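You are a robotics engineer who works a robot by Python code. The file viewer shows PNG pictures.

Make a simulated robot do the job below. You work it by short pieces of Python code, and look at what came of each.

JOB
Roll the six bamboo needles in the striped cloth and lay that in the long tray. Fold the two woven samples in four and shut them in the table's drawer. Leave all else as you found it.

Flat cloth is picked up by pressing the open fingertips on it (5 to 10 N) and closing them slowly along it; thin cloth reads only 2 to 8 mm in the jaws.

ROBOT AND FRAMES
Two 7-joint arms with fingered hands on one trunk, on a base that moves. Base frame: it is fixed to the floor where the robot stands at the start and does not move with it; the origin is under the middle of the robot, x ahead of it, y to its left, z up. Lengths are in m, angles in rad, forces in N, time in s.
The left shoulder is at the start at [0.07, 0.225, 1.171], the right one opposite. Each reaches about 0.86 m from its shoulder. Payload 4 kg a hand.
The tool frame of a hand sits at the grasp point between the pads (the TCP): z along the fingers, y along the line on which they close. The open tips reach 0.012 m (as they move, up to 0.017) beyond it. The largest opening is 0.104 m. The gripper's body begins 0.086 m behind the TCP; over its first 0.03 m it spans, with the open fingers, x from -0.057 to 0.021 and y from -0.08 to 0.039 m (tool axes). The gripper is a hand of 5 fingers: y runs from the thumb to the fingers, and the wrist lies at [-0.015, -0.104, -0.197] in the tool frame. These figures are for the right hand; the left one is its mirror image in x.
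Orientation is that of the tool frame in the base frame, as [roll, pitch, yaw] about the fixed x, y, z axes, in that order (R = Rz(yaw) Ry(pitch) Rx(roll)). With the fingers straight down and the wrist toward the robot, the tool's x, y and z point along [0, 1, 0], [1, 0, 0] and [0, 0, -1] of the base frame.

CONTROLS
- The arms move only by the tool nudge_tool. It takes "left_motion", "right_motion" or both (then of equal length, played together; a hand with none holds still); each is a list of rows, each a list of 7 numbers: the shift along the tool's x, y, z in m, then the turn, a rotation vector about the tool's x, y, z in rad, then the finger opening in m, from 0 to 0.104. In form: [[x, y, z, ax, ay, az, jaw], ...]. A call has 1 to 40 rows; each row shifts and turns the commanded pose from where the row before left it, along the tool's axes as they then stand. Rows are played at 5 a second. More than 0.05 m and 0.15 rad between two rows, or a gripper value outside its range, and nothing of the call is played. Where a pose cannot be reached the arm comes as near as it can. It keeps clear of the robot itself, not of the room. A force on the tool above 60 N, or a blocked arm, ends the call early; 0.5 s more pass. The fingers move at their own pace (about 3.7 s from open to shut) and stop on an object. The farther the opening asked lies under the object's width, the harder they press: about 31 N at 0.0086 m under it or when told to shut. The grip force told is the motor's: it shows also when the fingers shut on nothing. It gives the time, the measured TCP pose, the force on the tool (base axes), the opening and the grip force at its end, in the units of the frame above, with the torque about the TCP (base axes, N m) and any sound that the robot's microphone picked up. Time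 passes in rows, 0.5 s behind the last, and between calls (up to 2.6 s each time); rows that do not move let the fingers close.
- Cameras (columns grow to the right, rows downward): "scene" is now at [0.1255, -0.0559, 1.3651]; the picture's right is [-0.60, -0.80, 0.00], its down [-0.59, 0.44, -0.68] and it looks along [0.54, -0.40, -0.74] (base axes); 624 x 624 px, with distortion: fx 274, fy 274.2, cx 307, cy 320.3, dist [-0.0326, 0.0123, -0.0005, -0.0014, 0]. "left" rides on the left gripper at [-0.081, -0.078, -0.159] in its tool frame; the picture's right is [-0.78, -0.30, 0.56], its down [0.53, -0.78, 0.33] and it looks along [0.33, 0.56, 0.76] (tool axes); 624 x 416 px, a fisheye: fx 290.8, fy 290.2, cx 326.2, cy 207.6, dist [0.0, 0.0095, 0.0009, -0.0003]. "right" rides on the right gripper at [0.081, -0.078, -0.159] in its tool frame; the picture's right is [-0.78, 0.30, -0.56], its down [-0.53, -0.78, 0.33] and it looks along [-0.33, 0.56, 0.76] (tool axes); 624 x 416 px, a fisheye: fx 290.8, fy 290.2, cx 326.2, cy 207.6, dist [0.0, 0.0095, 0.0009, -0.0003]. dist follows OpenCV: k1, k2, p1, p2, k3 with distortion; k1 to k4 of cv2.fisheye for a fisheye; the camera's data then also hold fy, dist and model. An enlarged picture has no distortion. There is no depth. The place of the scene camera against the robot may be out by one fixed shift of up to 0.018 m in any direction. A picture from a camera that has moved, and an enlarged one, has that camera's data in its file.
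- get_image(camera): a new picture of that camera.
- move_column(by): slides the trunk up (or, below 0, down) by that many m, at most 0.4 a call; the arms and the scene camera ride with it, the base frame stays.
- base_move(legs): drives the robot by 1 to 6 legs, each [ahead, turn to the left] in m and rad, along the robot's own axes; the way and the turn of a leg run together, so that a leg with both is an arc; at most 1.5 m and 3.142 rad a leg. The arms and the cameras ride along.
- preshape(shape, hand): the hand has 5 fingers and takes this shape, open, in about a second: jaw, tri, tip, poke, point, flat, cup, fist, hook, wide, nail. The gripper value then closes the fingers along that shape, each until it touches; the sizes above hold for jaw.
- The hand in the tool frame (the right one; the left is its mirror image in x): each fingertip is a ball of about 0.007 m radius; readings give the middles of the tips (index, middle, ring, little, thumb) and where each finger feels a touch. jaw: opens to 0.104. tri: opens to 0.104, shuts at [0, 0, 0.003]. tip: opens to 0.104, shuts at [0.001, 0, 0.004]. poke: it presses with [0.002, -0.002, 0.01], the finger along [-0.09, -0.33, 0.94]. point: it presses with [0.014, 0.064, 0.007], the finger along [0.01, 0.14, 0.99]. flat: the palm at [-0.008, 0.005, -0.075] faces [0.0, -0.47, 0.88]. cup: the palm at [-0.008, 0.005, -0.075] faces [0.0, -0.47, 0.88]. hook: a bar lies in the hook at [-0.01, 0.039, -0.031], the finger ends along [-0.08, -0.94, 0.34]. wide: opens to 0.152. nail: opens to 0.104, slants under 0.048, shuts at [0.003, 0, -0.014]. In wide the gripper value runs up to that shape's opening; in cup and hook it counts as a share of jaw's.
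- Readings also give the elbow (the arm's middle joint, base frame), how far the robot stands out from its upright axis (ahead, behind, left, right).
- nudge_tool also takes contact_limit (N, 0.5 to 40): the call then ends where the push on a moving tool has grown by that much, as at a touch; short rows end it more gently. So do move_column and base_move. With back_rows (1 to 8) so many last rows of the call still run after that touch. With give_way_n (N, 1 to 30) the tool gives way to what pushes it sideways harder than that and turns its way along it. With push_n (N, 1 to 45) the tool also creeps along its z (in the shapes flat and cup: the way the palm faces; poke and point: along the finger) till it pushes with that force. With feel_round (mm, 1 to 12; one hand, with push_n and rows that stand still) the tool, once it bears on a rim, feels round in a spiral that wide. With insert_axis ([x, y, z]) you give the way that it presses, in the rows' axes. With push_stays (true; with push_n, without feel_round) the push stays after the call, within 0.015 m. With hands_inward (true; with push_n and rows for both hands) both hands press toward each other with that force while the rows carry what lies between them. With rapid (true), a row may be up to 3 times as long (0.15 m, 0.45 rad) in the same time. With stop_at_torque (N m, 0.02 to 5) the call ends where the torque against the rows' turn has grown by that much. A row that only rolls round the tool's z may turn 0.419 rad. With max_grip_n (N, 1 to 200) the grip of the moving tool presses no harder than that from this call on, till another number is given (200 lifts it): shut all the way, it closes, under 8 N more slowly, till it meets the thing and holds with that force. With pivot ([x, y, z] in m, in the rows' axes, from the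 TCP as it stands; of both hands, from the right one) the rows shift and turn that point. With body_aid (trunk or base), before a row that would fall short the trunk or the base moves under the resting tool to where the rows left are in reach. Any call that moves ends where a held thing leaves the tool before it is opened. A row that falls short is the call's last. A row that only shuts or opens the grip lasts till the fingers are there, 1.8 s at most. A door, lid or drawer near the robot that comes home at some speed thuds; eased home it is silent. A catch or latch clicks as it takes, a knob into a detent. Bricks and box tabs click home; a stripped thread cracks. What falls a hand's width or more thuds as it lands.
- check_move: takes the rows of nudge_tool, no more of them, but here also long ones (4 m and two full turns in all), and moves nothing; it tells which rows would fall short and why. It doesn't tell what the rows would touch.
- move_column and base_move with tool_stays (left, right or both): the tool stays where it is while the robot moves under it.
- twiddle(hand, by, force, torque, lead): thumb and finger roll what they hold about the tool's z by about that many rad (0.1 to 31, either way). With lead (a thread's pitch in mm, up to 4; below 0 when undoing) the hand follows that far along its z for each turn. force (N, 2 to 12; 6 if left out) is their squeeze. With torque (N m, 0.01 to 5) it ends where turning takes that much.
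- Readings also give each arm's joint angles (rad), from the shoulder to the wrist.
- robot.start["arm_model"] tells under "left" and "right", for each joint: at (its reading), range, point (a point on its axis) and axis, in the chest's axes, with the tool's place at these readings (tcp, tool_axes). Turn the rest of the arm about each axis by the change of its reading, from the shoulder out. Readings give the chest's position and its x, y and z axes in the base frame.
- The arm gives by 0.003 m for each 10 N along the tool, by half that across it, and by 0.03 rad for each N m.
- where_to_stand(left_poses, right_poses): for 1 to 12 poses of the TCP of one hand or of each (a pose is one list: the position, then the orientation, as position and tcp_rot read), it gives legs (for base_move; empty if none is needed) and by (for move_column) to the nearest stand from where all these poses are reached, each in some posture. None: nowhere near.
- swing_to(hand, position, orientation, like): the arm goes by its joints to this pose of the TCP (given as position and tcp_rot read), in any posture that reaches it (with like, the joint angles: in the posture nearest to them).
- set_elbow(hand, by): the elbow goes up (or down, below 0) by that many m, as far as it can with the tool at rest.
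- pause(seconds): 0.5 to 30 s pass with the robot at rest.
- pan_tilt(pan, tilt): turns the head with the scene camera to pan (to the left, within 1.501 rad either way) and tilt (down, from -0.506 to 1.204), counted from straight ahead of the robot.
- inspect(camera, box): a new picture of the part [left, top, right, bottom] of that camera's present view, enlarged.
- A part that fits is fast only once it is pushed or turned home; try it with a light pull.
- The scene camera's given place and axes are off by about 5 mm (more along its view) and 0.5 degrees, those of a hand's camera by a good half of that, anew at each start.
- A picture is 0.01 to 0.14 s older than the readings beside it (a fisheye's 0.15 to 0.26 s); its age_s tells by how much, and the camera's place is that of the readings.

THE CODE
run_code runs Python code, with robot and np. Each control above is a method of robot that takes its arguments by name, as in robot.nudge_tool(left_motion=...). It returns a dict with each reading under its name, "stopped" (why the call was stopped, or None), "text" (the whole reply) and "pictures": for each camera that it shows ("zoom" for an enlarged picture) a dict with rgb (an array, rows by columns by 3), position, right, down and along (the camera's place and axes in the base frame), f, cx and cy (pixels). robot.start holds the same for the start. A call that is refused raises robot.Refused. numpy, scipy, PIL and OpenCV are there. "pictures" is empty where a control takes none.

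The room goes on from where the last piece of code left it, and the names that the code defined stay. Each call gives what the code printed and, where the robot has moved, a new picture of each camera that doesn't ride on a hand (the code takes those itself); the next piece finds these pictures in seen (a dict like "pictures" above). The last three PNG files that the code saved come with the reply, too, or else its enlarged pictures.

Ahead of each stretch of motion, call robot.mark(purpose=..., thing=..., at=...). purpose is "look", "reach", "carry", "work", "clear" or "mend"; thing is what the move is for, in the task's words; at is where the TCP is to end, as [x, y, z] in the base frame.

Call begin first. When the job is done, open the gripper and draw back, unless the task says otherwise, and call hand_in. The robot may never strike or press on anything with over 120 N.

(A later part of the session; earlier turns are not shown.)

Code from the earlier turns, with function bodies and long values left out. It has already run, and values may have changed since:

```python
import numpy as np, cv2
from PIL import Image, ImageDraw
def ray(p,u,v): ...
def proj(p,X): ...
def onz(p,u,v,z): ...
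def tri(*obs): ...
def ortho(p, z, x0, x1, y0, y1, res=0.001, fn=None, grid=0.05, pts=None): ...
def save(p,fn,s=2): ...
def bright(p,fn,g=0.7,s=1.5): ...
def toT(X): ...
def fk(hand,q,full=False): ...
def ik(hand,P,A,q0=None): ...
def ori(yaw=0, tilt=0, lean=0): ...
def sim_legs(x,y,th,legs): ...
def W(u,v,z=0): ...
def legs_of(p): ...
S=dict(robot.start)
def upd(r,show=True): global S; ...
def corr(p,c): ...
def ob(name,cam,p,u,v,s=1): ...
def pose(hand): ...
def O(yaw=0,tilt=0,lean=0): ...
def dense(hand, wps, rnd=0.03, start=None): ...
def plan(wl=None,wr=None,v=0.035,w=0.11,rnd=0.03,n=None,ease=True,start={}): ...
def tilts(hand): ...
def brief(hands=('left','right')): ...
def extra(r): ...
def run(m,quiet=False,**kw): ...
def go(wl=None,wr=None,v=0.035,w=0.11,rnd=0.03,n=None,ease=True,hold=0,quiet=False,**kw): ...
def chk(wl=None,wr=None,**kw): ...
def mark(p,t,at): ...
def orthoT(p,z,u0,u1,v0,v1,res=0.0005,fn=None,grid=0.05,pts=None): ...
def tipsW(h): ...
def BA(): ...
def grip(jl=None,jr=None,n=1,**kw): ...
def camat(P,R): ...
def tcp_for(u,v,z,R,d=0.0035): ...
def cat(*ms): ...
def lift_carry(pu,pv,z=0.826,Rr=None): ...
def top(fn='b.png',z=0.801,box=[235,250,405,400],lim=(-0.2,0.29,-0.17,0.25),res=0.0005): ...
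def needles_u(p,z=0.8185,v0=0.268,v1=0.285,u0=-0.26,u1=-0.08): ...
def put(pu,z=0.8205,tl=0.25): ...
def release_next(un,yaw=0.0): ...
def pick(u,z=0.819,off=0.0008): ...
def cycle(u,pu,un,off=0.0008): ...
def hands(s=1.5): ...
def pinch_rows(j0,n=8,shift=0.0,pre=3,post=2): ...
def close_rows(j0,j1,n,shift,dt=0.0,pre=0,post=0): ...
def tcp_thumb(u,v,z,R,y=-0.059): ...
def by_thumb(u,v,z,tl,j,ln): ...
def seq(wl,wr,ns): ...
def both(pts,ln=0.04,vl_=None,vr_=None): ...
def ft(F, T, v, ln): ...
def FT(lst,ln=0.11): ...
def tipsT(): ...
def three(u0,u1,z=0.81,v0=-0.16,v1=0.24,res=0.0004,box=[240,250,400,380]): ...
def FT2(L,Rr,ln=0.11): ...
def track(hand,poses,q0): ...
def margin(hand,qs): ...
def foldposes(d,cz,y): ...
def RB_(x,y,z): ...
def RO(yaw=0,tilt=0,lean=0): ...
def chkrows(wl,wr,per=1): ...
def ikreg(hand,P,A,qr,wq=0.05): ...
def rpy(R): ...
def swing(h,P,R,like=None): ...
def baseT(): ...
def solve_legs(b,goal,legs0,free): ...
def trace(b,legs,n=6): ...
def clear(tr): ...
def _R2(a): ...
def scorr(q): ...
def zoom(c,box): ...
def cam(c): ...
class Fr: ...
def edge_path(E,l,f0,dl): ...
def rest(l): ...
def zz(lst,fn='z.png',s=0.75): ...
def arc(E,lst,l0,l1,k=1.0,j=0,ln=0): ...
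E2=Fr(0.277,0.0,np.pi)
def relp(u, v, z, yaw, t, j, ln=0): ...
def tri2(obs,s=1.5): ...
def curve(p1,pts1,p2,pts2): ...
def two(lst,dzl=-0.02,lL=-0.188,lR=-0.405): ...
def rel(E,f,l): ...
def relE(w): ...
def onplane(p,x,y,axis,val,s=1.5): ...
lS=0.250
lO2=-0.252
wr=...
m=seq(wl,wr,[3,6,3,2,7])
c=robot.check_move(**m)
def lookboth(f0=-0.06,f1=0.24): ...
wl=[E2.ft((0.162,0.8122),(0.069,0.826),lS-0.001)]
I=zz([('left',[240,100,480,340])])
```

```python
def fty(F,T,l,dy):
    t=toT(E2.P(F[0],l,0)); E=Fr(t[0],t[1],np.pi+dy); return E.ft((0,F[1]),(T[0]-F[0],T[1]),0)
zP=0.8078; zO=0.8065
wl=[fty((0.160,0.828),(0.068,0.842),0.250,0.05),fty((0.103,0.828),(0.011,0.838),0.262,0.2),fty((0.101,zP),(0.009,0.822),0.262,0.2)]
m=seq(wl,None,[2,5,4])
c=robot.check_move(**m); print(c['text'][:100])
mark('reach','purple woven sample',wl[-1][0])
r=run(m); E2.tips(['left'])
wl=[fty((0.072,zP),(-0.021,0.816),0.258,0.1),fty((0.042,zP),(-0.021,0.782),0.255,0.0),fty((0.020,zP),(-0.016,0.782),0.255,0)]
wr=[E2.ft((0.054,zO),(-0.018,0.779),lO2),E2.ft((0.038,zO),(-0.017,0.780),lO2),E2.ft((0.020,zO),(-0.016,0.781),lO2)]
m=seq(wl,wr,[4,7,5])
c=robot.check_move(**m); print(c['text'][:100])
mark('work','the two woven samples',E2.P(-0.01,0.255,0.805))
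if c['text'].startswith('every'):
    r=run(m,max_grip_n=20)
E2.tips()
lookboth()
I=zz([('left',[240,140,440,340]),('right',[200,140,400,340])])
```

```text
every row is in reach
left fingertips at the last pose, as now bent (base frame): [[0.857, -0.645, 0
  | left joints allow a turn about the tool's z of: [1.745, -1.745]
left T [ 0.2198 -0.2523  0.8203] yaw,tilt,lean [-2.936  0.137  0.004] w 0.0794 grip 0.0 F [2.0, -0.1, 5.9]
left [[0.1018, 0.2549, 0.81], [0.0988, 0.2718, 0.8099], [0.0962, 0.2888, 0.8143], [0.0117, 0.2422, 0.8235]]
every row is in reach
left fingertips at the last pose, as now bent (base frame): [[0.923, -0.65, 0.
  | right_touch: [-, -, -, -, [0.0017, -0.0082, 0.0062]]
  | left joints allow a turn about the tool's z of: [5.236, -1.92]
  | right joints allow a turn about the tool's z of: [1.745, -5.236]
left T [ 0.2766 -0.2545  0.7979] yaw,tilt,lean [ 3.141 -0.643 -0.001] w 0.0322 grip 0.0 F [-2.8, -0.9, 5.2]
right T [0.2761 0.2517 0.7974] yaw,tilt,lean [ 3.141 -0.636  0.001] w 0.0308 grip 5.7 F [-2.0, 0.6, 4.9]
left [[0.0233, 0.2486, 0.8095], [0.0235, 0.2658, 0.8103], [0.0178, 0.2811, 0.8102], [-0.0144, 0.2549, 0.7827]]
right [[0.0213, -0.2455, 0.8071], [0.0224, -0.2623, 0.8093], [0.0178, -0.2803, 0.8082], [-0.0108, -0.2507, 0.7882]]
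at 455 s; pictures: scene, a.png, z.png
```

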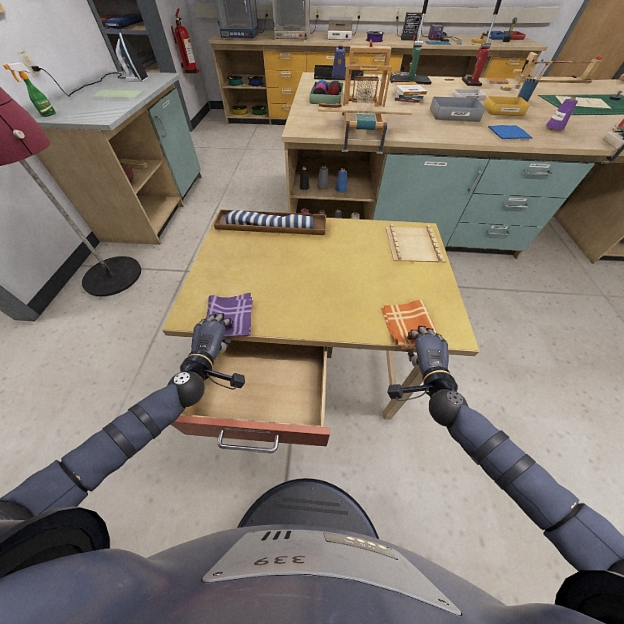

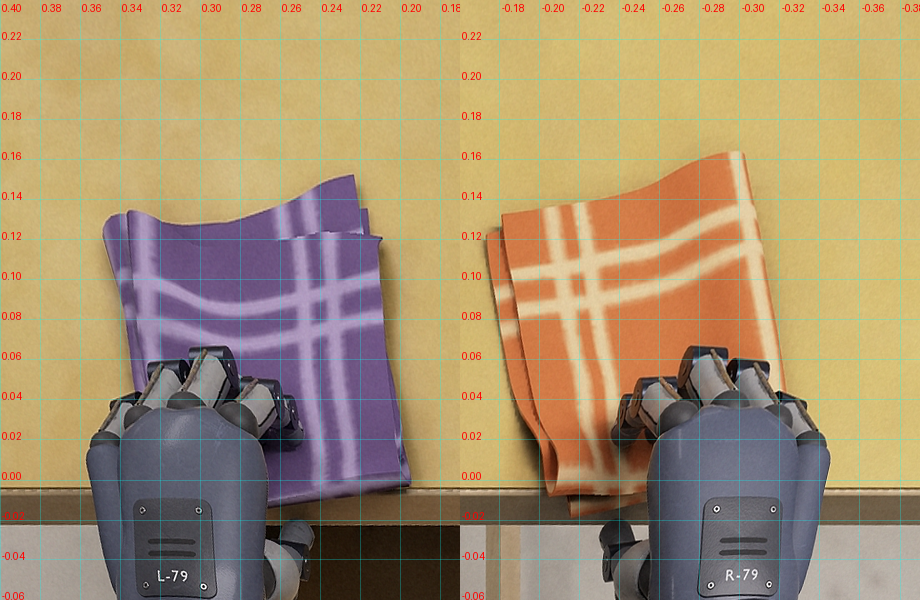

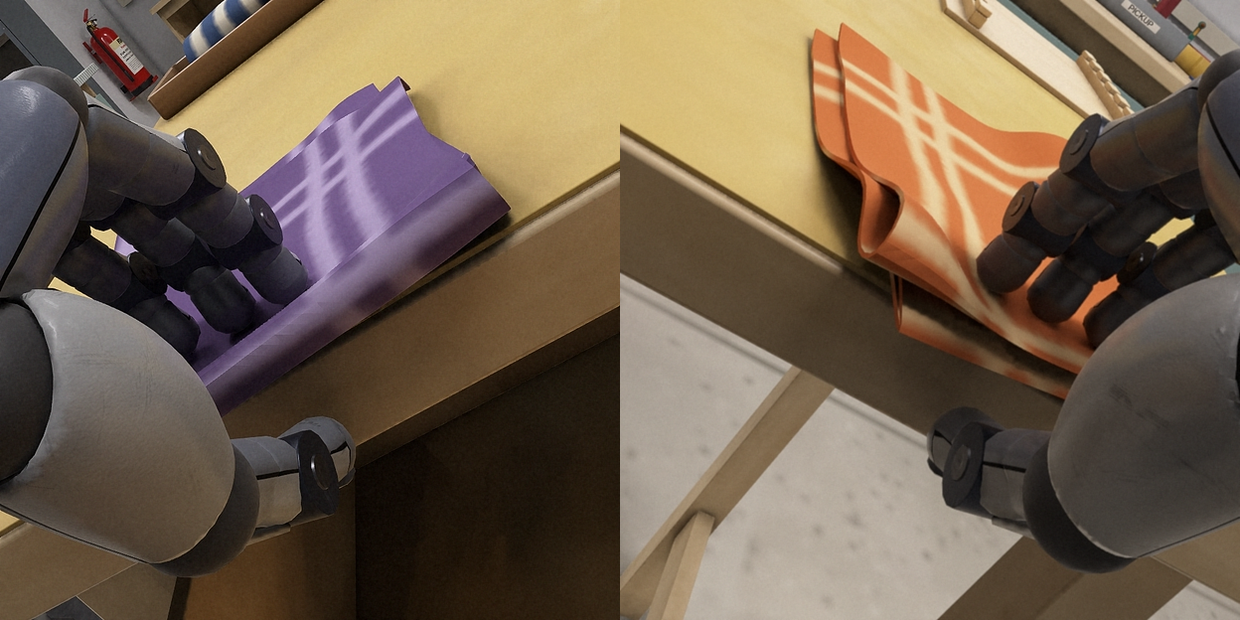

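```python
def fin(l,z): 
    w=E2.ft((-0.005,z+0.003),(-0.017,0.799),l); return [E2.ft((0.004,z),(-0.018,0.786),l),(w[0],w[1],0.0)]
m=seq(fin(0.255,zP+0.0005),fin(lO2,zO+0.0005),[4,4])
for k in m: m[k]+=[[0,0,0,0,0,0,0.0]]*2
r=run(m,max_grip_n=22)
E2.tips()
I=zz([('left',[240,140,440,340]),('right',[200,140,400,340])],fn='b.png')
if S['left_width']>0.002 and S['right_width']>0.002:
    wl=[E2.pose(-0.03,0.255,0.825,-0.8,0),E2.pose(-0.10,0.252,0.85,-0.8,0),E2.pose(-0.135,0.25,0.85,-0.8,0)]
    wr=[E2.pose(-0.03,lO2,0.825,-0.8,0),E2.pose(-0.10,lO2+0.02,0.86,-0.8,0),E2.pose(-0.13,-0.17,0.89,-0.8,0)]
    c=robot.check_move(**plan(wl,wr,v=0.014)); print(c['text'][:200])
    mark('carry','the two woven samples',E2.P(-0.08,0.25,0.68))
    if c['text'].startswith('every'):
        r=go(wl,wr,v=0.014,rnd=0.02)
        a,b_=hands(1.5)
```

```text
| left_mean force: [-1.59, -1.3, 1.35]
  | right_mean force: [-1.1, 0.3, 1.83]
  | left joints allow a turn about the tool's z of: [2.094, -1.571]
  | right joints allow a turn about the tool's z of: [1.571, -2.094]
left T [ 0.2923 -0.2552  0.8052] yaw,tilt,lean [ 3.139 -0.822 -0.001] w 0.0109 grip 21.8 F [-1.5, -1.3, 1.5]
right T [0.2913 0.2524 0.8049] yaw,tilt,lean [-3.141 -0.774 -0.004] w 0.0084 grip 22.1 F [-1.1, 0.4, 1.7]
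left [[-0.0025, 0.2493, 0.8128], [-0.0038, 0.2667, 0.8122], [-0.0077, 0.284, 0.8118], [-0.0164, 0.2535, 0.8066]]
right [[-0.0027, -0.2453, 0.8103], [-0.0043, -0.2634, 0.8107], [-0.009, -0.2794, 0.81], [-0.017, -0.2513, 0.8046]]
every row is in reach
left fingertips at the last pose, as now bent (base frame): [[1.08, -0.675, 0.857], [1.078, -0.691, 0.856], [1.08, -0.708, 0.855], [1.086, -0.725, 0.864], [1.094, -0.681, 0.851]]
  | left joints allow a turn about the tool's z of: [4.887, -1.571]
  | right joints allow a turn about the tool's z of: [1.222, -5.061]
left T [ 0.4115 -0.25    0.8495] yaw,tilt,lean [ 3.139 -0.807 -0.002] w 0.0088 grip 21.8 F [-1.4, -0.8, 1.2]
right T [0.4071 0.17   0.8888] yaw,tilt,lean [-3.141 -0.796 -0.001] w 0.0035 grip 21.6 F [-0.3, 0.7, -0.9]
at 463 s; pictures: scene, b.png, h.png
```

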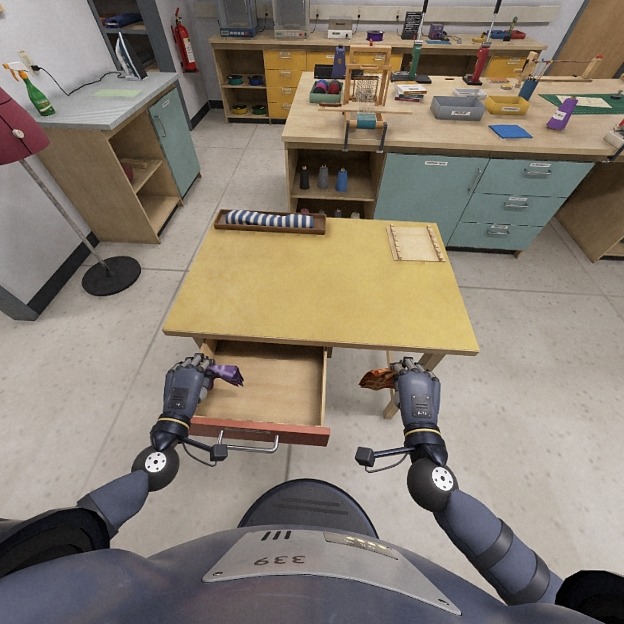

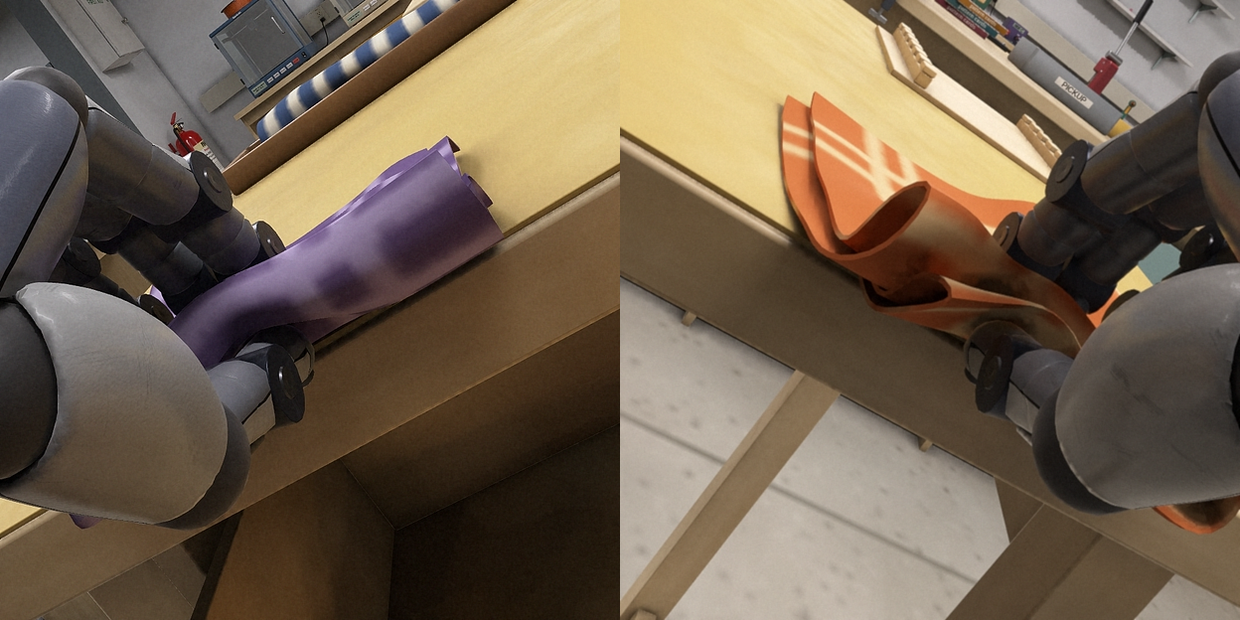

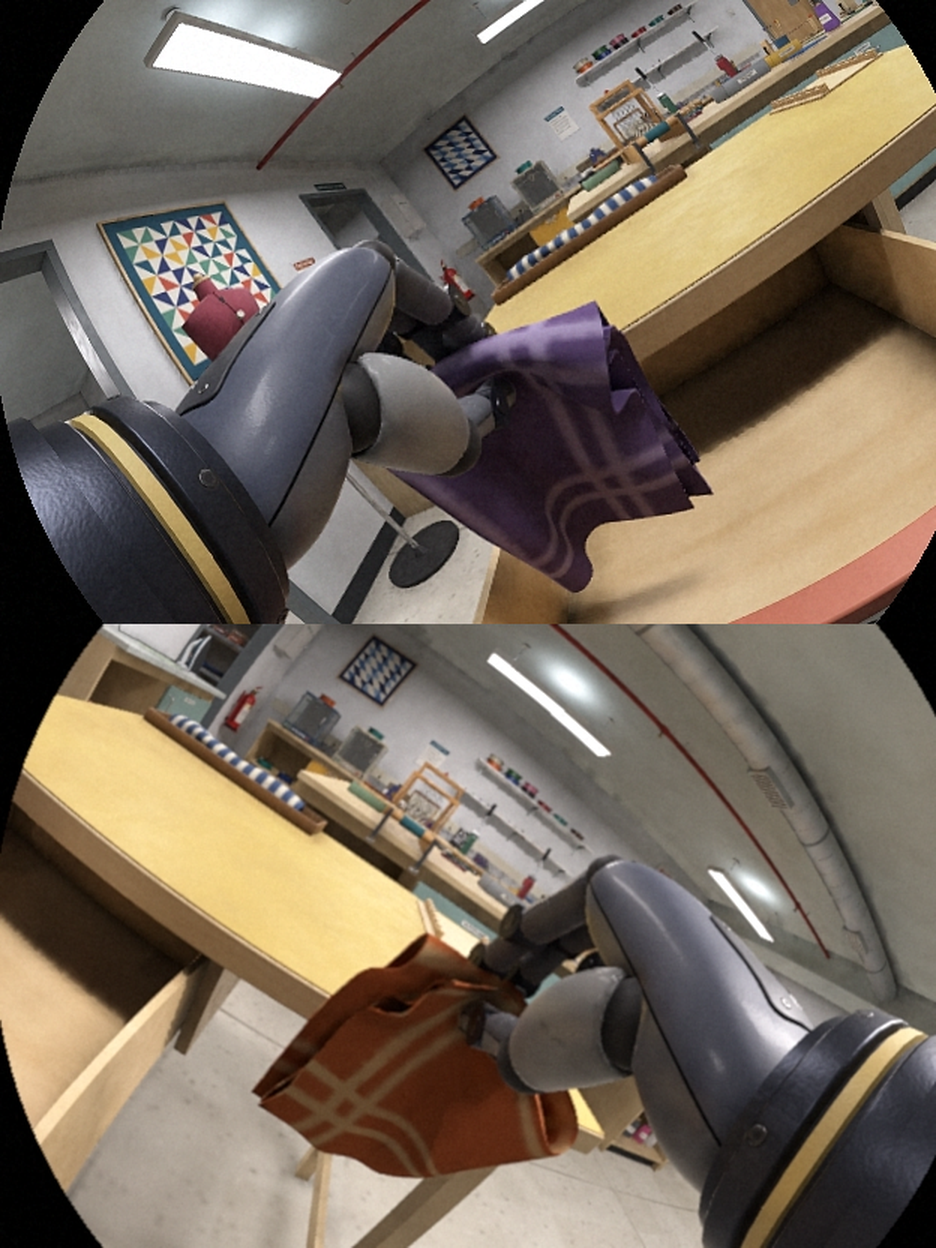

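```python
pl=zoom('left',[440,100,624,284]); save(pl,'z.png',1.5)
pr=zoom('right',[0,100,260,360]); save(pr,'b.png',1.5)
print([onplane(a,x,y,1,0.010).round(3) for x,y in ((828,285),(880,310),(930,334),(830,226),(930,243))])
ps=zoom('scene',[150,335,260,445]); save(ps,'a.png',1.5)
```

```text
[array([0.133, 0.01 , 0.657]), array([0.238, 0.01 , 0.66 ]), array([0.315, 0.01 , 0.665]), array([0.202, 0.01 , 0.744]), array([0.346, 0.01 , 0.754])]
at 467 s; pictures: z.png, b.png, a.png
```

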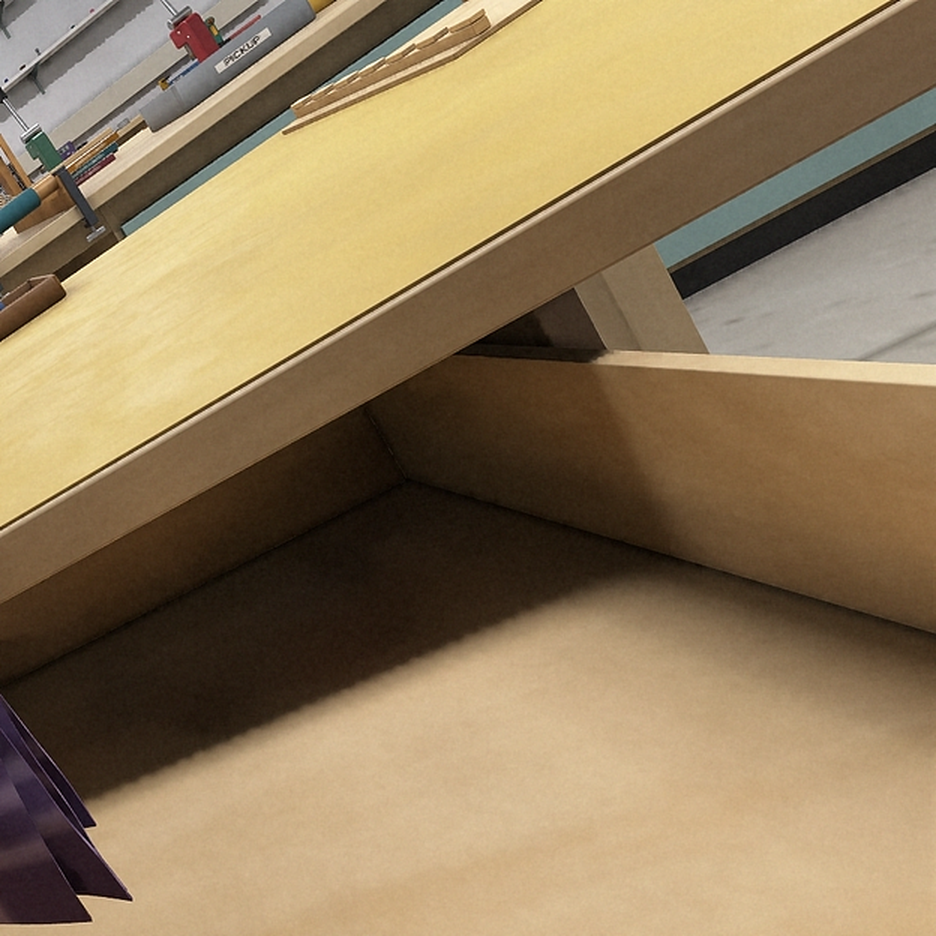

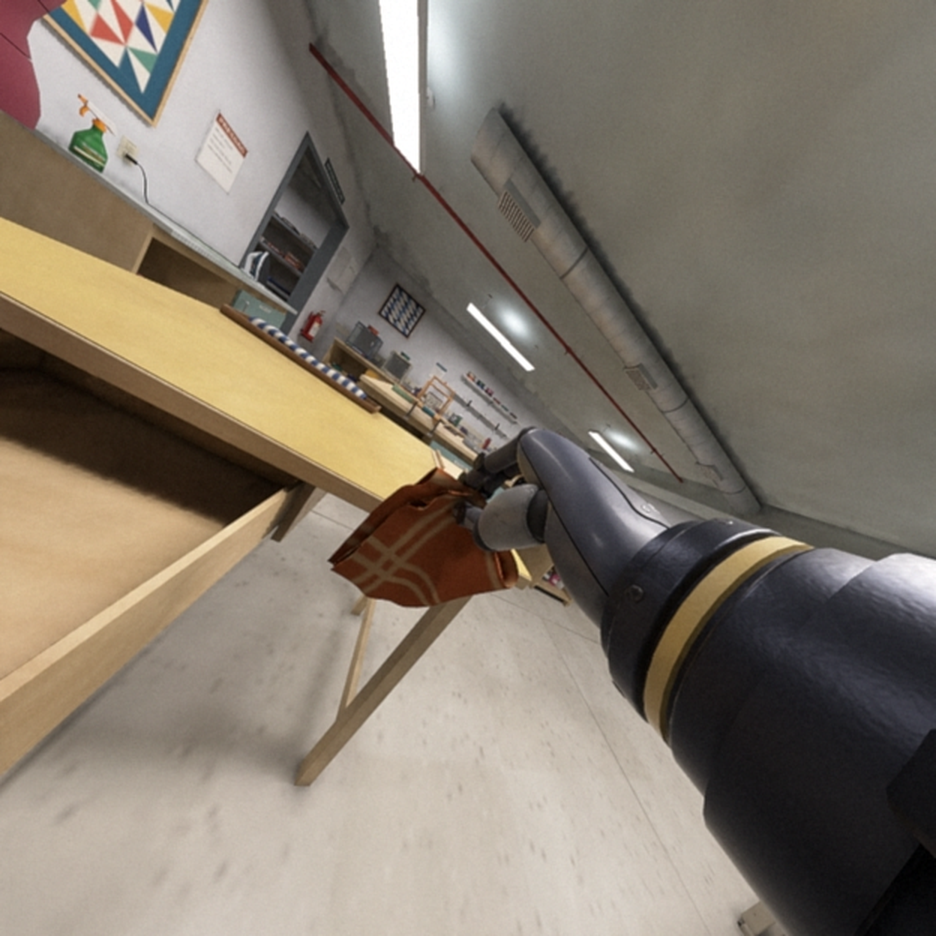

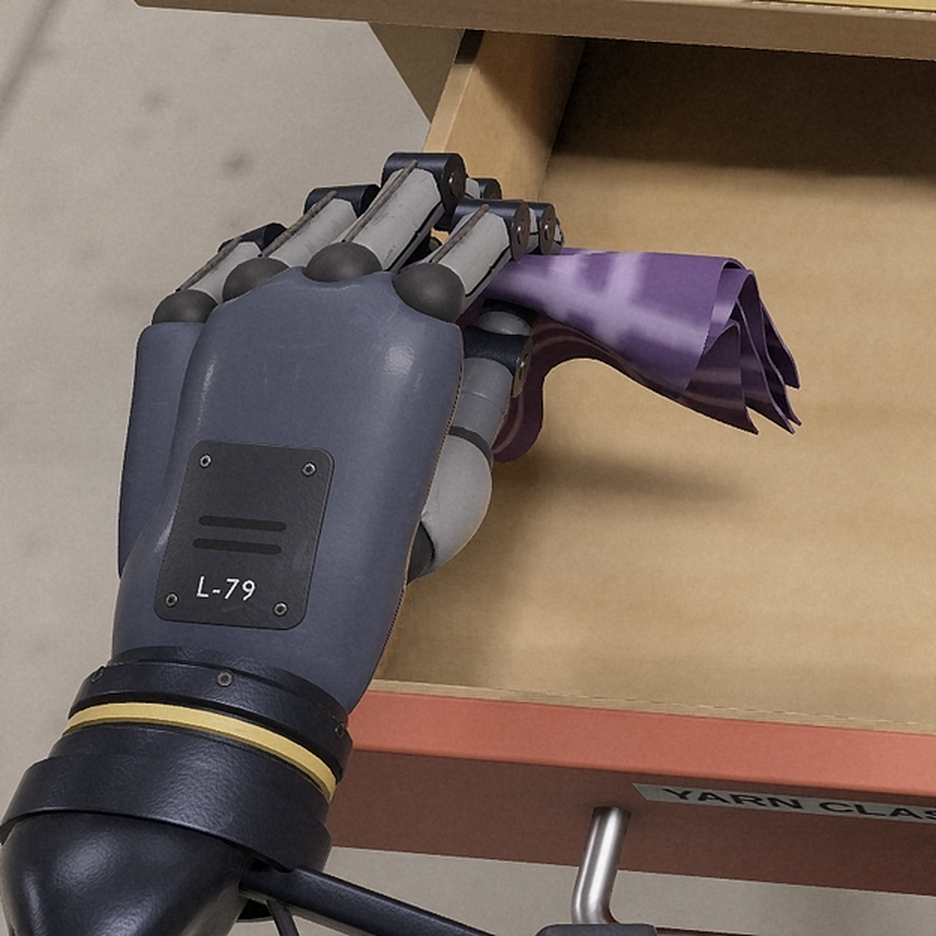

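```python
print([onplane(pl,x,y,1,0.010).round(3) for x,y in ((407,480),(650,552),(930,632),(610,362),(930,384))])
for n,obs in {'L1':[(pl,91,921),(ps,757,433)],'L3':[(pl,132,899),(ps,794,433)],'x':[(pl,95,826),(ps,800,388)],'tube':[(a,578,592),(ps,505,462)],'spineR':[(a,597,302),(ps,728,258)]}.items():
    X,e=tri2(obs); print(n,E2.to(X).round(4),e)
E2.tips()
```

```text
[array([0.142, 0.01 , 0.662]), array([0.266, 0.01 , 0.663]), array([0.34 , 0.01 , 0.664]), array([0.29, 0.01, 0.75]), array([0.363, 0.01 , 0.75 ])]
L1 [-0.1207  0.214   0.7283] [0.0014, 0.0014]
L3 [-0.1212  0.2009  0.7312] [0.0018, 0.0018]
x [-0.1135  0.1978  0.7504] [0.001, 0.001]
tube [-0.1276  0.301   0.7064] [0.0017, 0.0017]
spineR [-0.1237  0.1951  0.8622] [0.0013, 0.0013]
left [[-0.1225, 0.2456, 0.8563], [-0.1233, 0.2613, 0.8549], [-0.1295, 0.2782, 0.8553], [-0.1352, 0.2495, 0.8493]]
right [[-0.119, -0.1601, 0.8931], [-0.1203, -0.1809, 0.8928], [-0.1266, -0.1969, 0.8917], [-0.1305, -0.1685, 0.8882]]
at 467 s; pictures: none, as the robot has not moved
```

```python
lD=0.245
wl=[E2.pose(-0.188,lD,0.825,-0.5,0,0.08),E2.pose(-0.180,lD,0.797,-0.38,0,0.08),E2.pose(-0.150,lD,0.765,-0.22,0,0.06),E2.pose(-0.108,lD,0.722,0.0,0,0.03),E2.pose(-0.080,lD,0.694,0.12,0,0.0)]
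wr=[E2.pose(-0.14,-0.12,0.905,-0.75,0),E2.pose(-0.145,-0.09,0.91,-0.7,0),E2.pose(-0.15,-0.06,0.915,-0.65,0),E2.pose(-0.155,-0.03,0.92,-0.6,0),E2.pose(-0.16,-0.01,0.92,-0.55,0)]
c=robot.check_move(**plan(wl,wr,v=0.012,w=0.08,rnd=0.015)); print(c['text'][:300])
if c['text'].startswith('every'):
    r=go(wl,wr,v=0.012,w=0.08,rnd=0.015)
    a,b_=hands(1.5)
    ps=zoom('scene',[160,320,340,450]); save(ps,'z.png',1.5)
E2.tips(['left'])
```

```text
every row is in reach
left fingertips at the last pose, as now bent (base frame): [[1.027, -0.662, 0.688], [1.027, -0.677, 0.688], [1.028, -0.694, 0.693], [1.022, -0.709, 0.704], [1.04, -0.667, 0.695]]
right fingertips at the last pose, as now bent (base frame): [[1.15, -0.438, 0.922], [1.155, -0.41
  | left joints allow a turn about the tool's z of: [3.142, -3.142]
  | right joints allow a turn about the tool's z of: [0.349, -5.585]
left T [ 0.358  -0.2454  0.6938] yaw,tilt,lean [-3.141  0.123  0.   ] w 0.0088 grip 22.5 F [0.7, 0.6, 0.5]
right T [0.4363 0.0093 0.9208] yaw,tilt,lean [-3.138 -0.554  0.003] w 0.0035 grip 21.4 F [0.2, 0.7, -0.6]
left [[-0.0684, 0.241, 0.6882], [-0.0699, 0.2567, 0.6881], [-0.0734, 0.2736, 0.6934], [-0.0815, 0.2449, 0.6943]]
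at 474 s; pictures: scene, h.png, z.png
```

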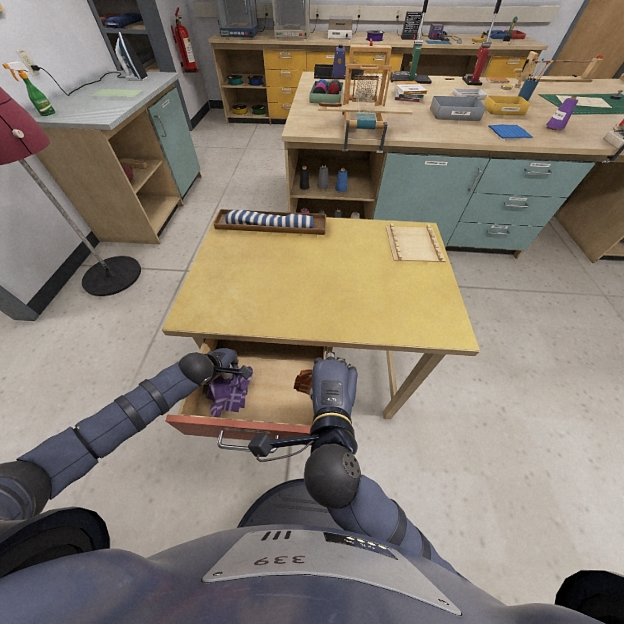

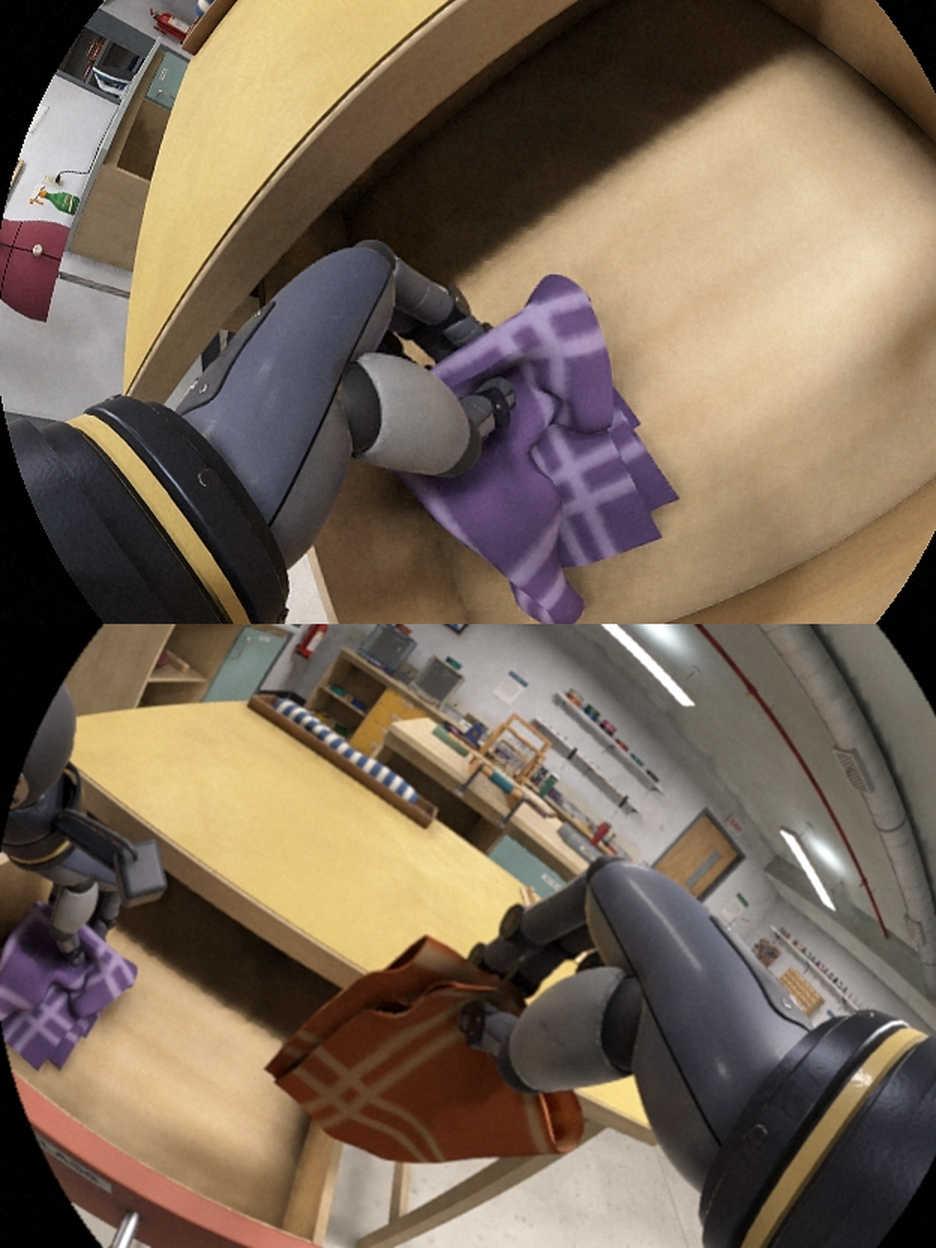

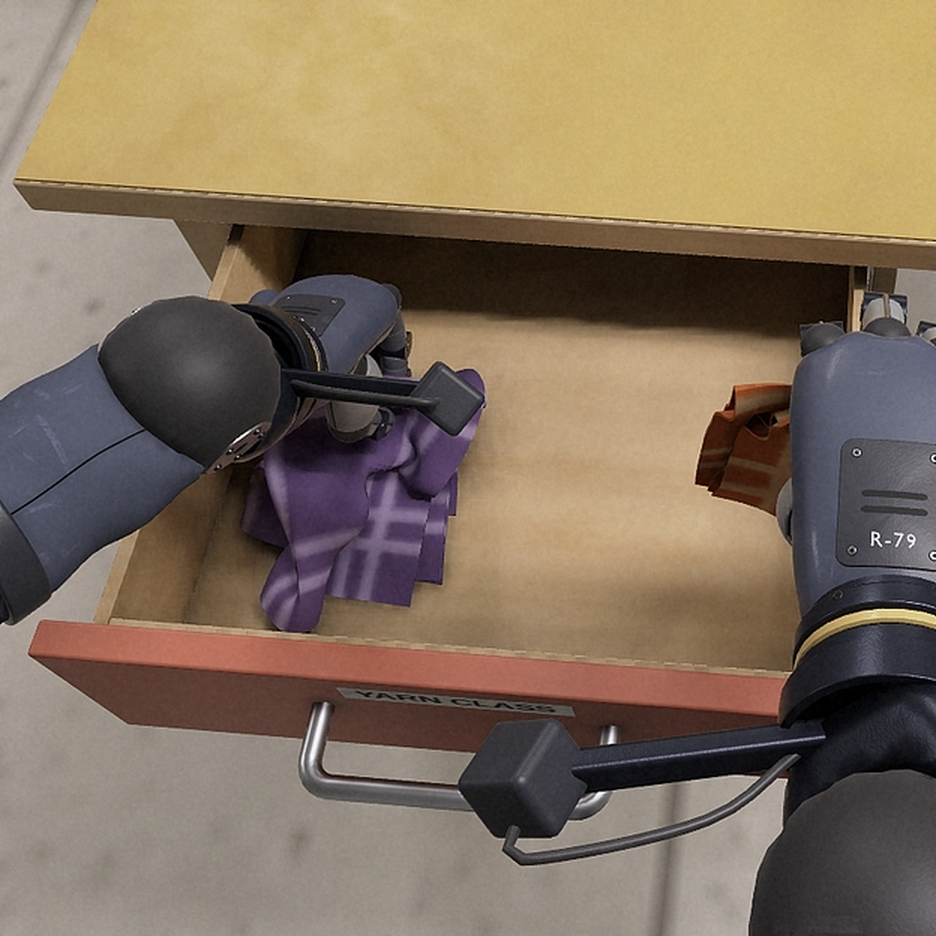

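```python
I=zz([('left',[240,160,496,416]),('scene',[195,360,270,430]),('right',[0,150,140,310])])
save(I[0],'a.png',1.5); save(I[1],'b.png',1.5)
```

```text
at 474 s; pictures: z.png, a.png, b.png
```

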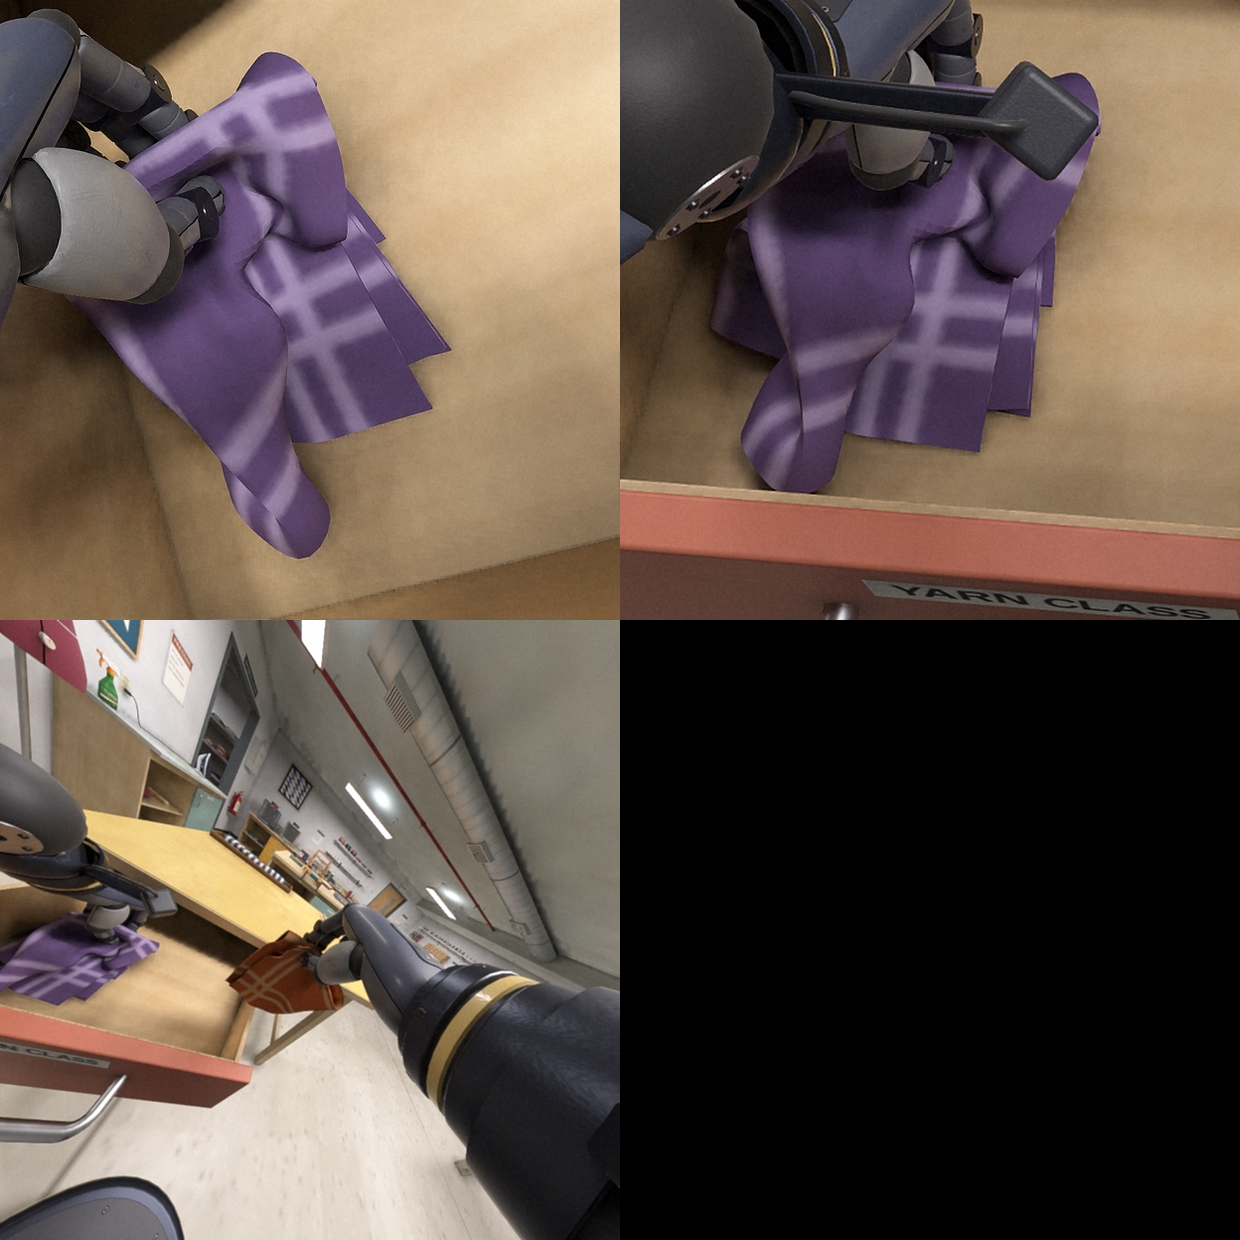

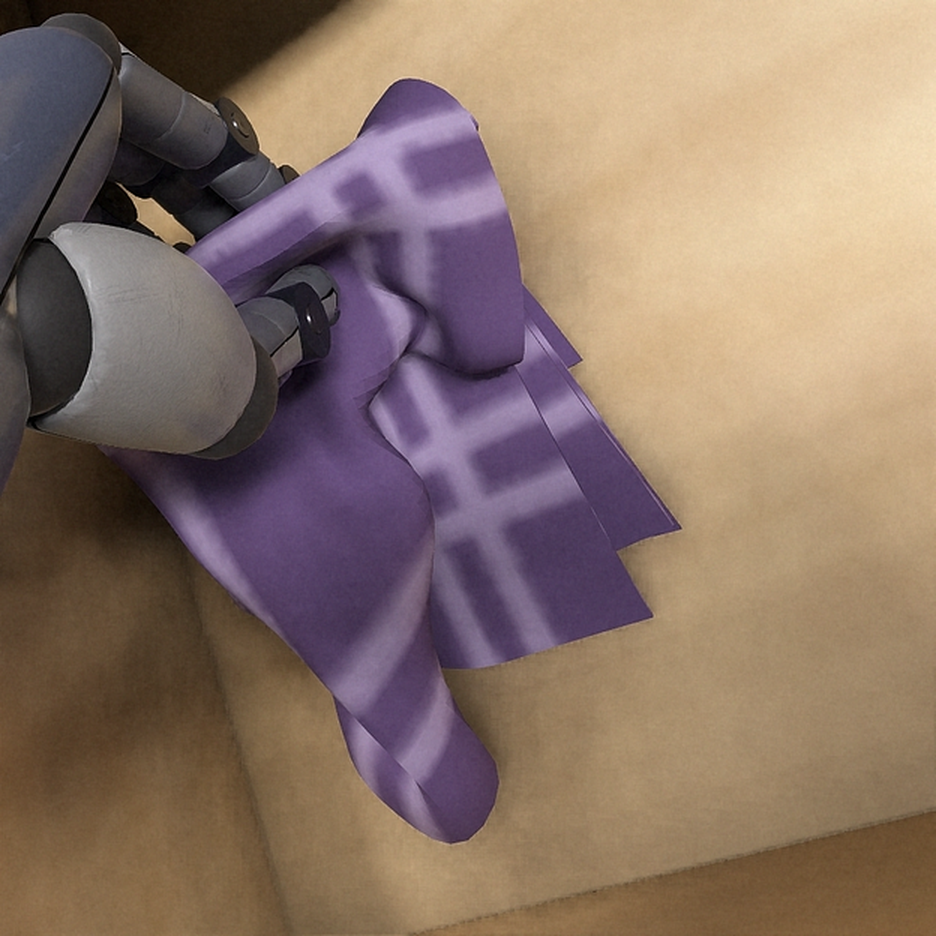

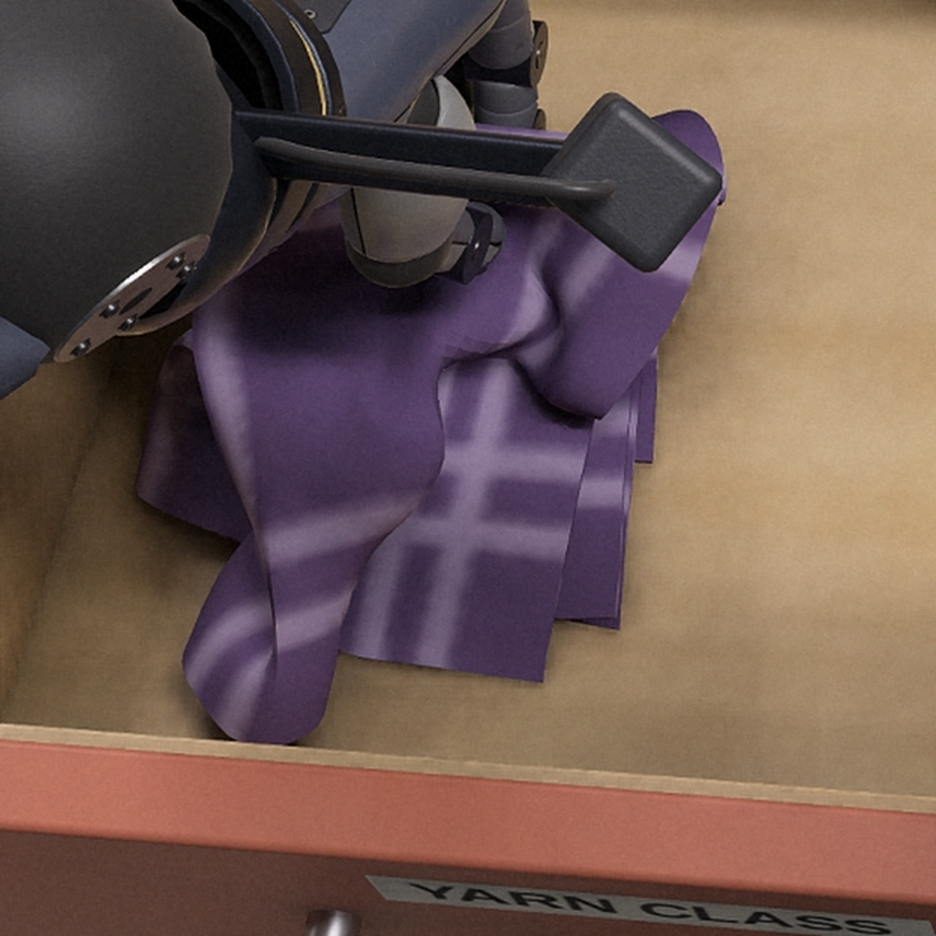

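```python
fD=-0.105
wl=[E2.pose(-0.10,0.245,0.745,0.0,0,0.03),E2.pose(-0.12,0.255,0.825,-0.15,0,0.08,-0.35),E2.pose(fD,0.312,0.83,-0.2,0,0.12,-np.pi/2)]
wr=[E2.pose(-0.15,-0.02,0.92,-0.45,0,0,0.35),E2.pose(-0.13,-0.035,0.92,-0.35,0,-0.05,0.85),E2.pose(fD,-0.035,0.915,-0.25,0,-0.1,np.pi/2)]
lay=[(0.275,0.797,-0.1,0.12),(0.24,0.772,0.1,0.1),(0.205,0.735,0.3,0.05),(0.178,0.695,0.48,0.0)]
chkrows(wl+[E2.pose(fD,l,z,t,0,ln,-np.pi/2) for l,z,t,ln in lay],wr+[wr[-1]]*4)
c=robot.check_move(**plan(wl,wr,v=0.016,w=0.1,rnd=0.02)); print(c['text'][:300])
mark('mend','purple woven sample',wl[-1][0])
if c['text'].startswith('every'):
    r=go(wl,wr,v=0.016,w=0.1,rnd=0.02)
    a,b_=hands(1.5)
    ps=zoom('scene',[160,320,360,450]); save(ps,'z.png',1.5)
```

```text
every row is in reach
every row is in reach
left fingertips at the last pose, as now bent (base frame): [[1.057, -0.725, 0.828], [1.042, -0.724, 0.83], [1.025, -0.727, 0.835], [1.012, -0.726, 0.848], [1.052, -0.739, 0.831]]
right fingertips at the last pose, as now bent (base frame): [[1.121, -0.41, 0.912], [1.102, -0.40
  | left joints allow a turn about the tool's z of: [2.094, -0.873]
  | right joints allow a turn about the tool's z of: [2.443, -2.967]
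left T [ 0.3813 -0.3126  0.8297] yaw,tilt,lean [ 1.578 -0.203  0.118] w 0.0088 grip 21.6 F [0.8, -0.4, -0.3]
right T [0.3816 0.0353 0.915 ] yaw,tilt,lean [-1.573 -0.253 -0.098] w 0.0032 grip 21.9 F [0.8, -1.0, -0.6]
at 482 s; pictures: scene, h.png, z.png
```

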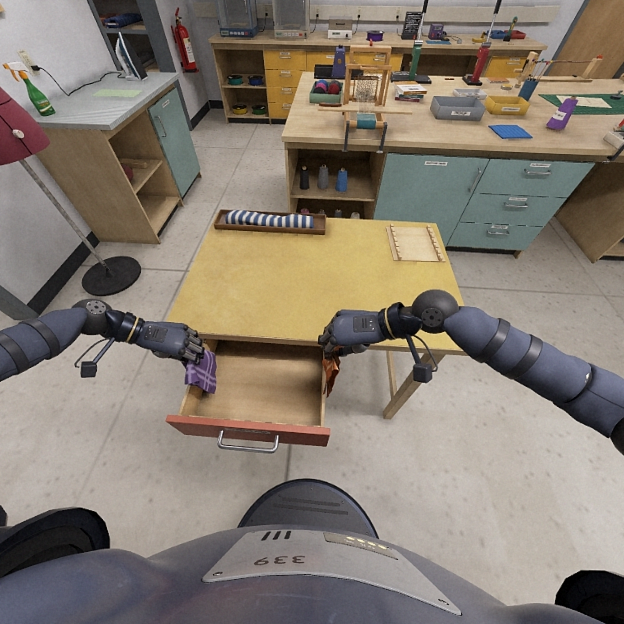

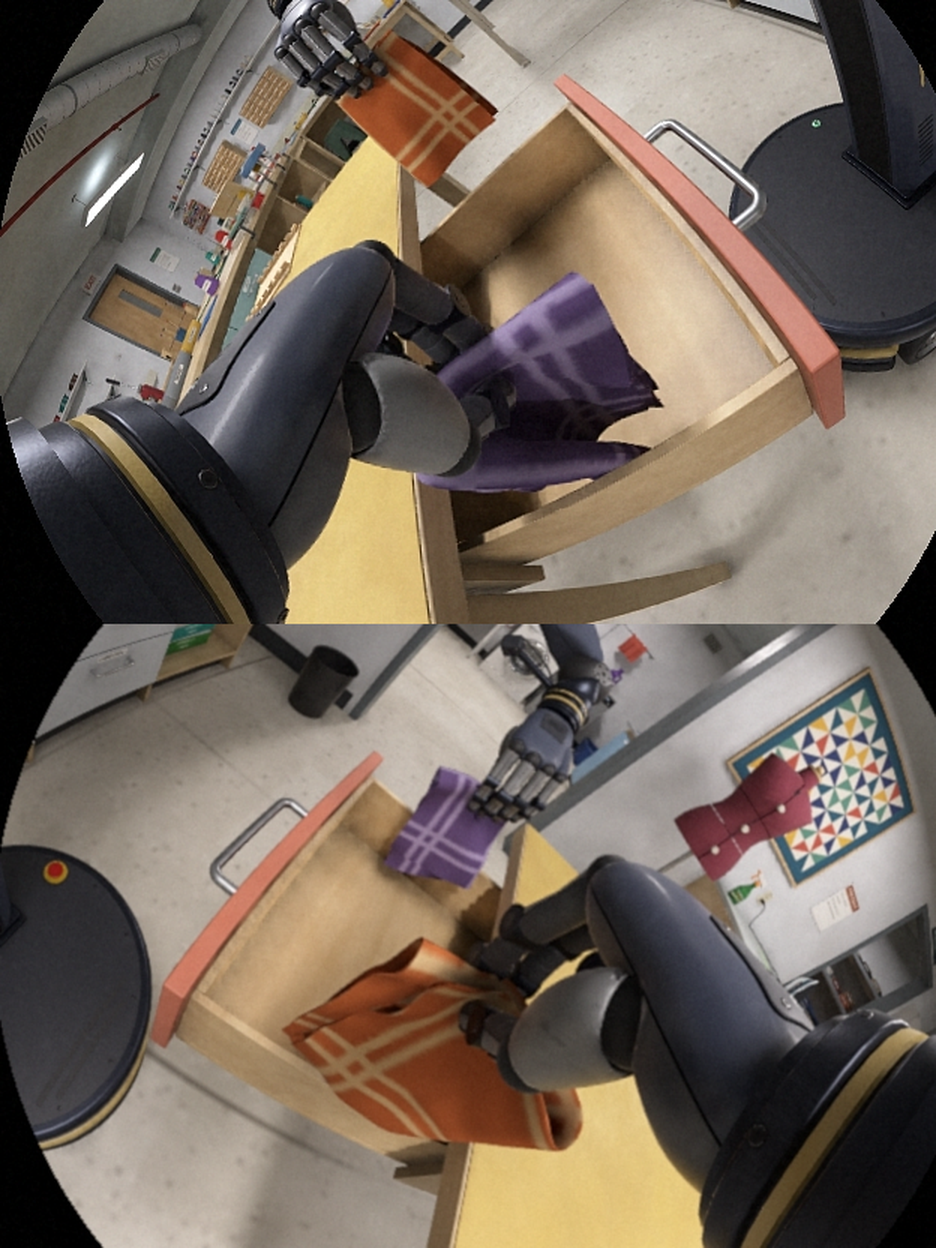

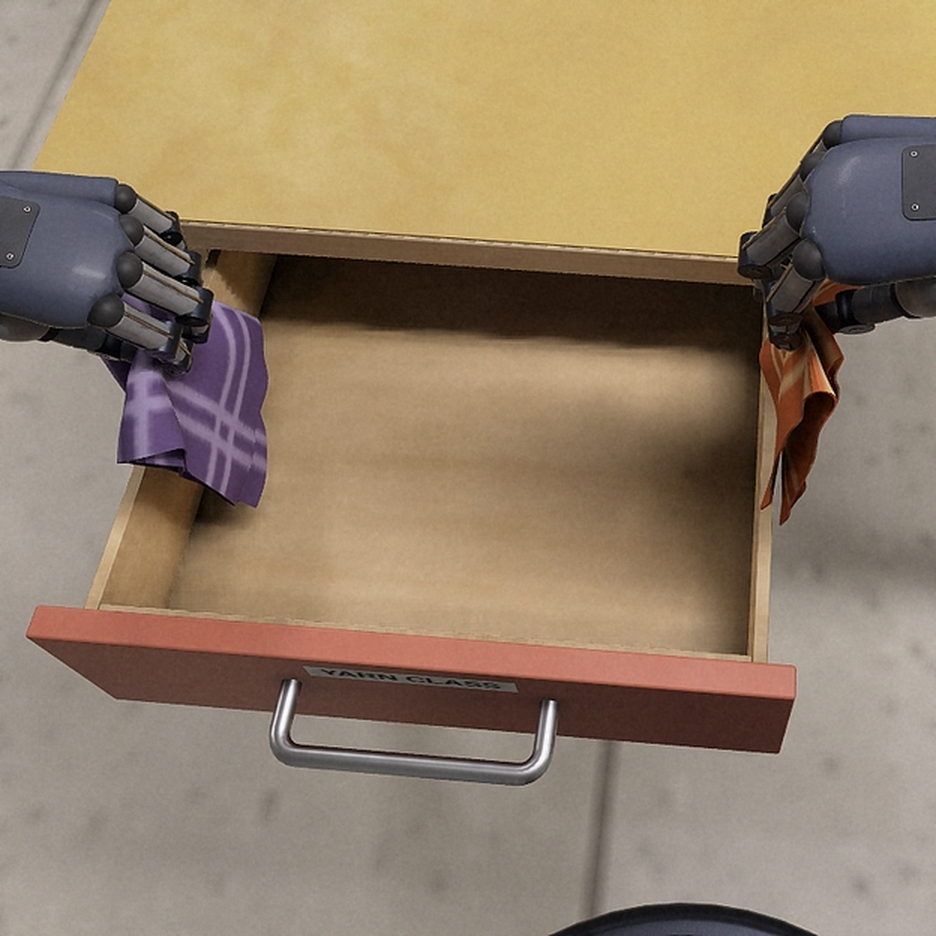

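```python
I=zz([('left',[250,160,460,370]),('right',[240,70,360,190]),('scene',[170,335,235,400]),('left',[215,0,345,130])])
```

```text
at 487 s; pictures: z.png
```

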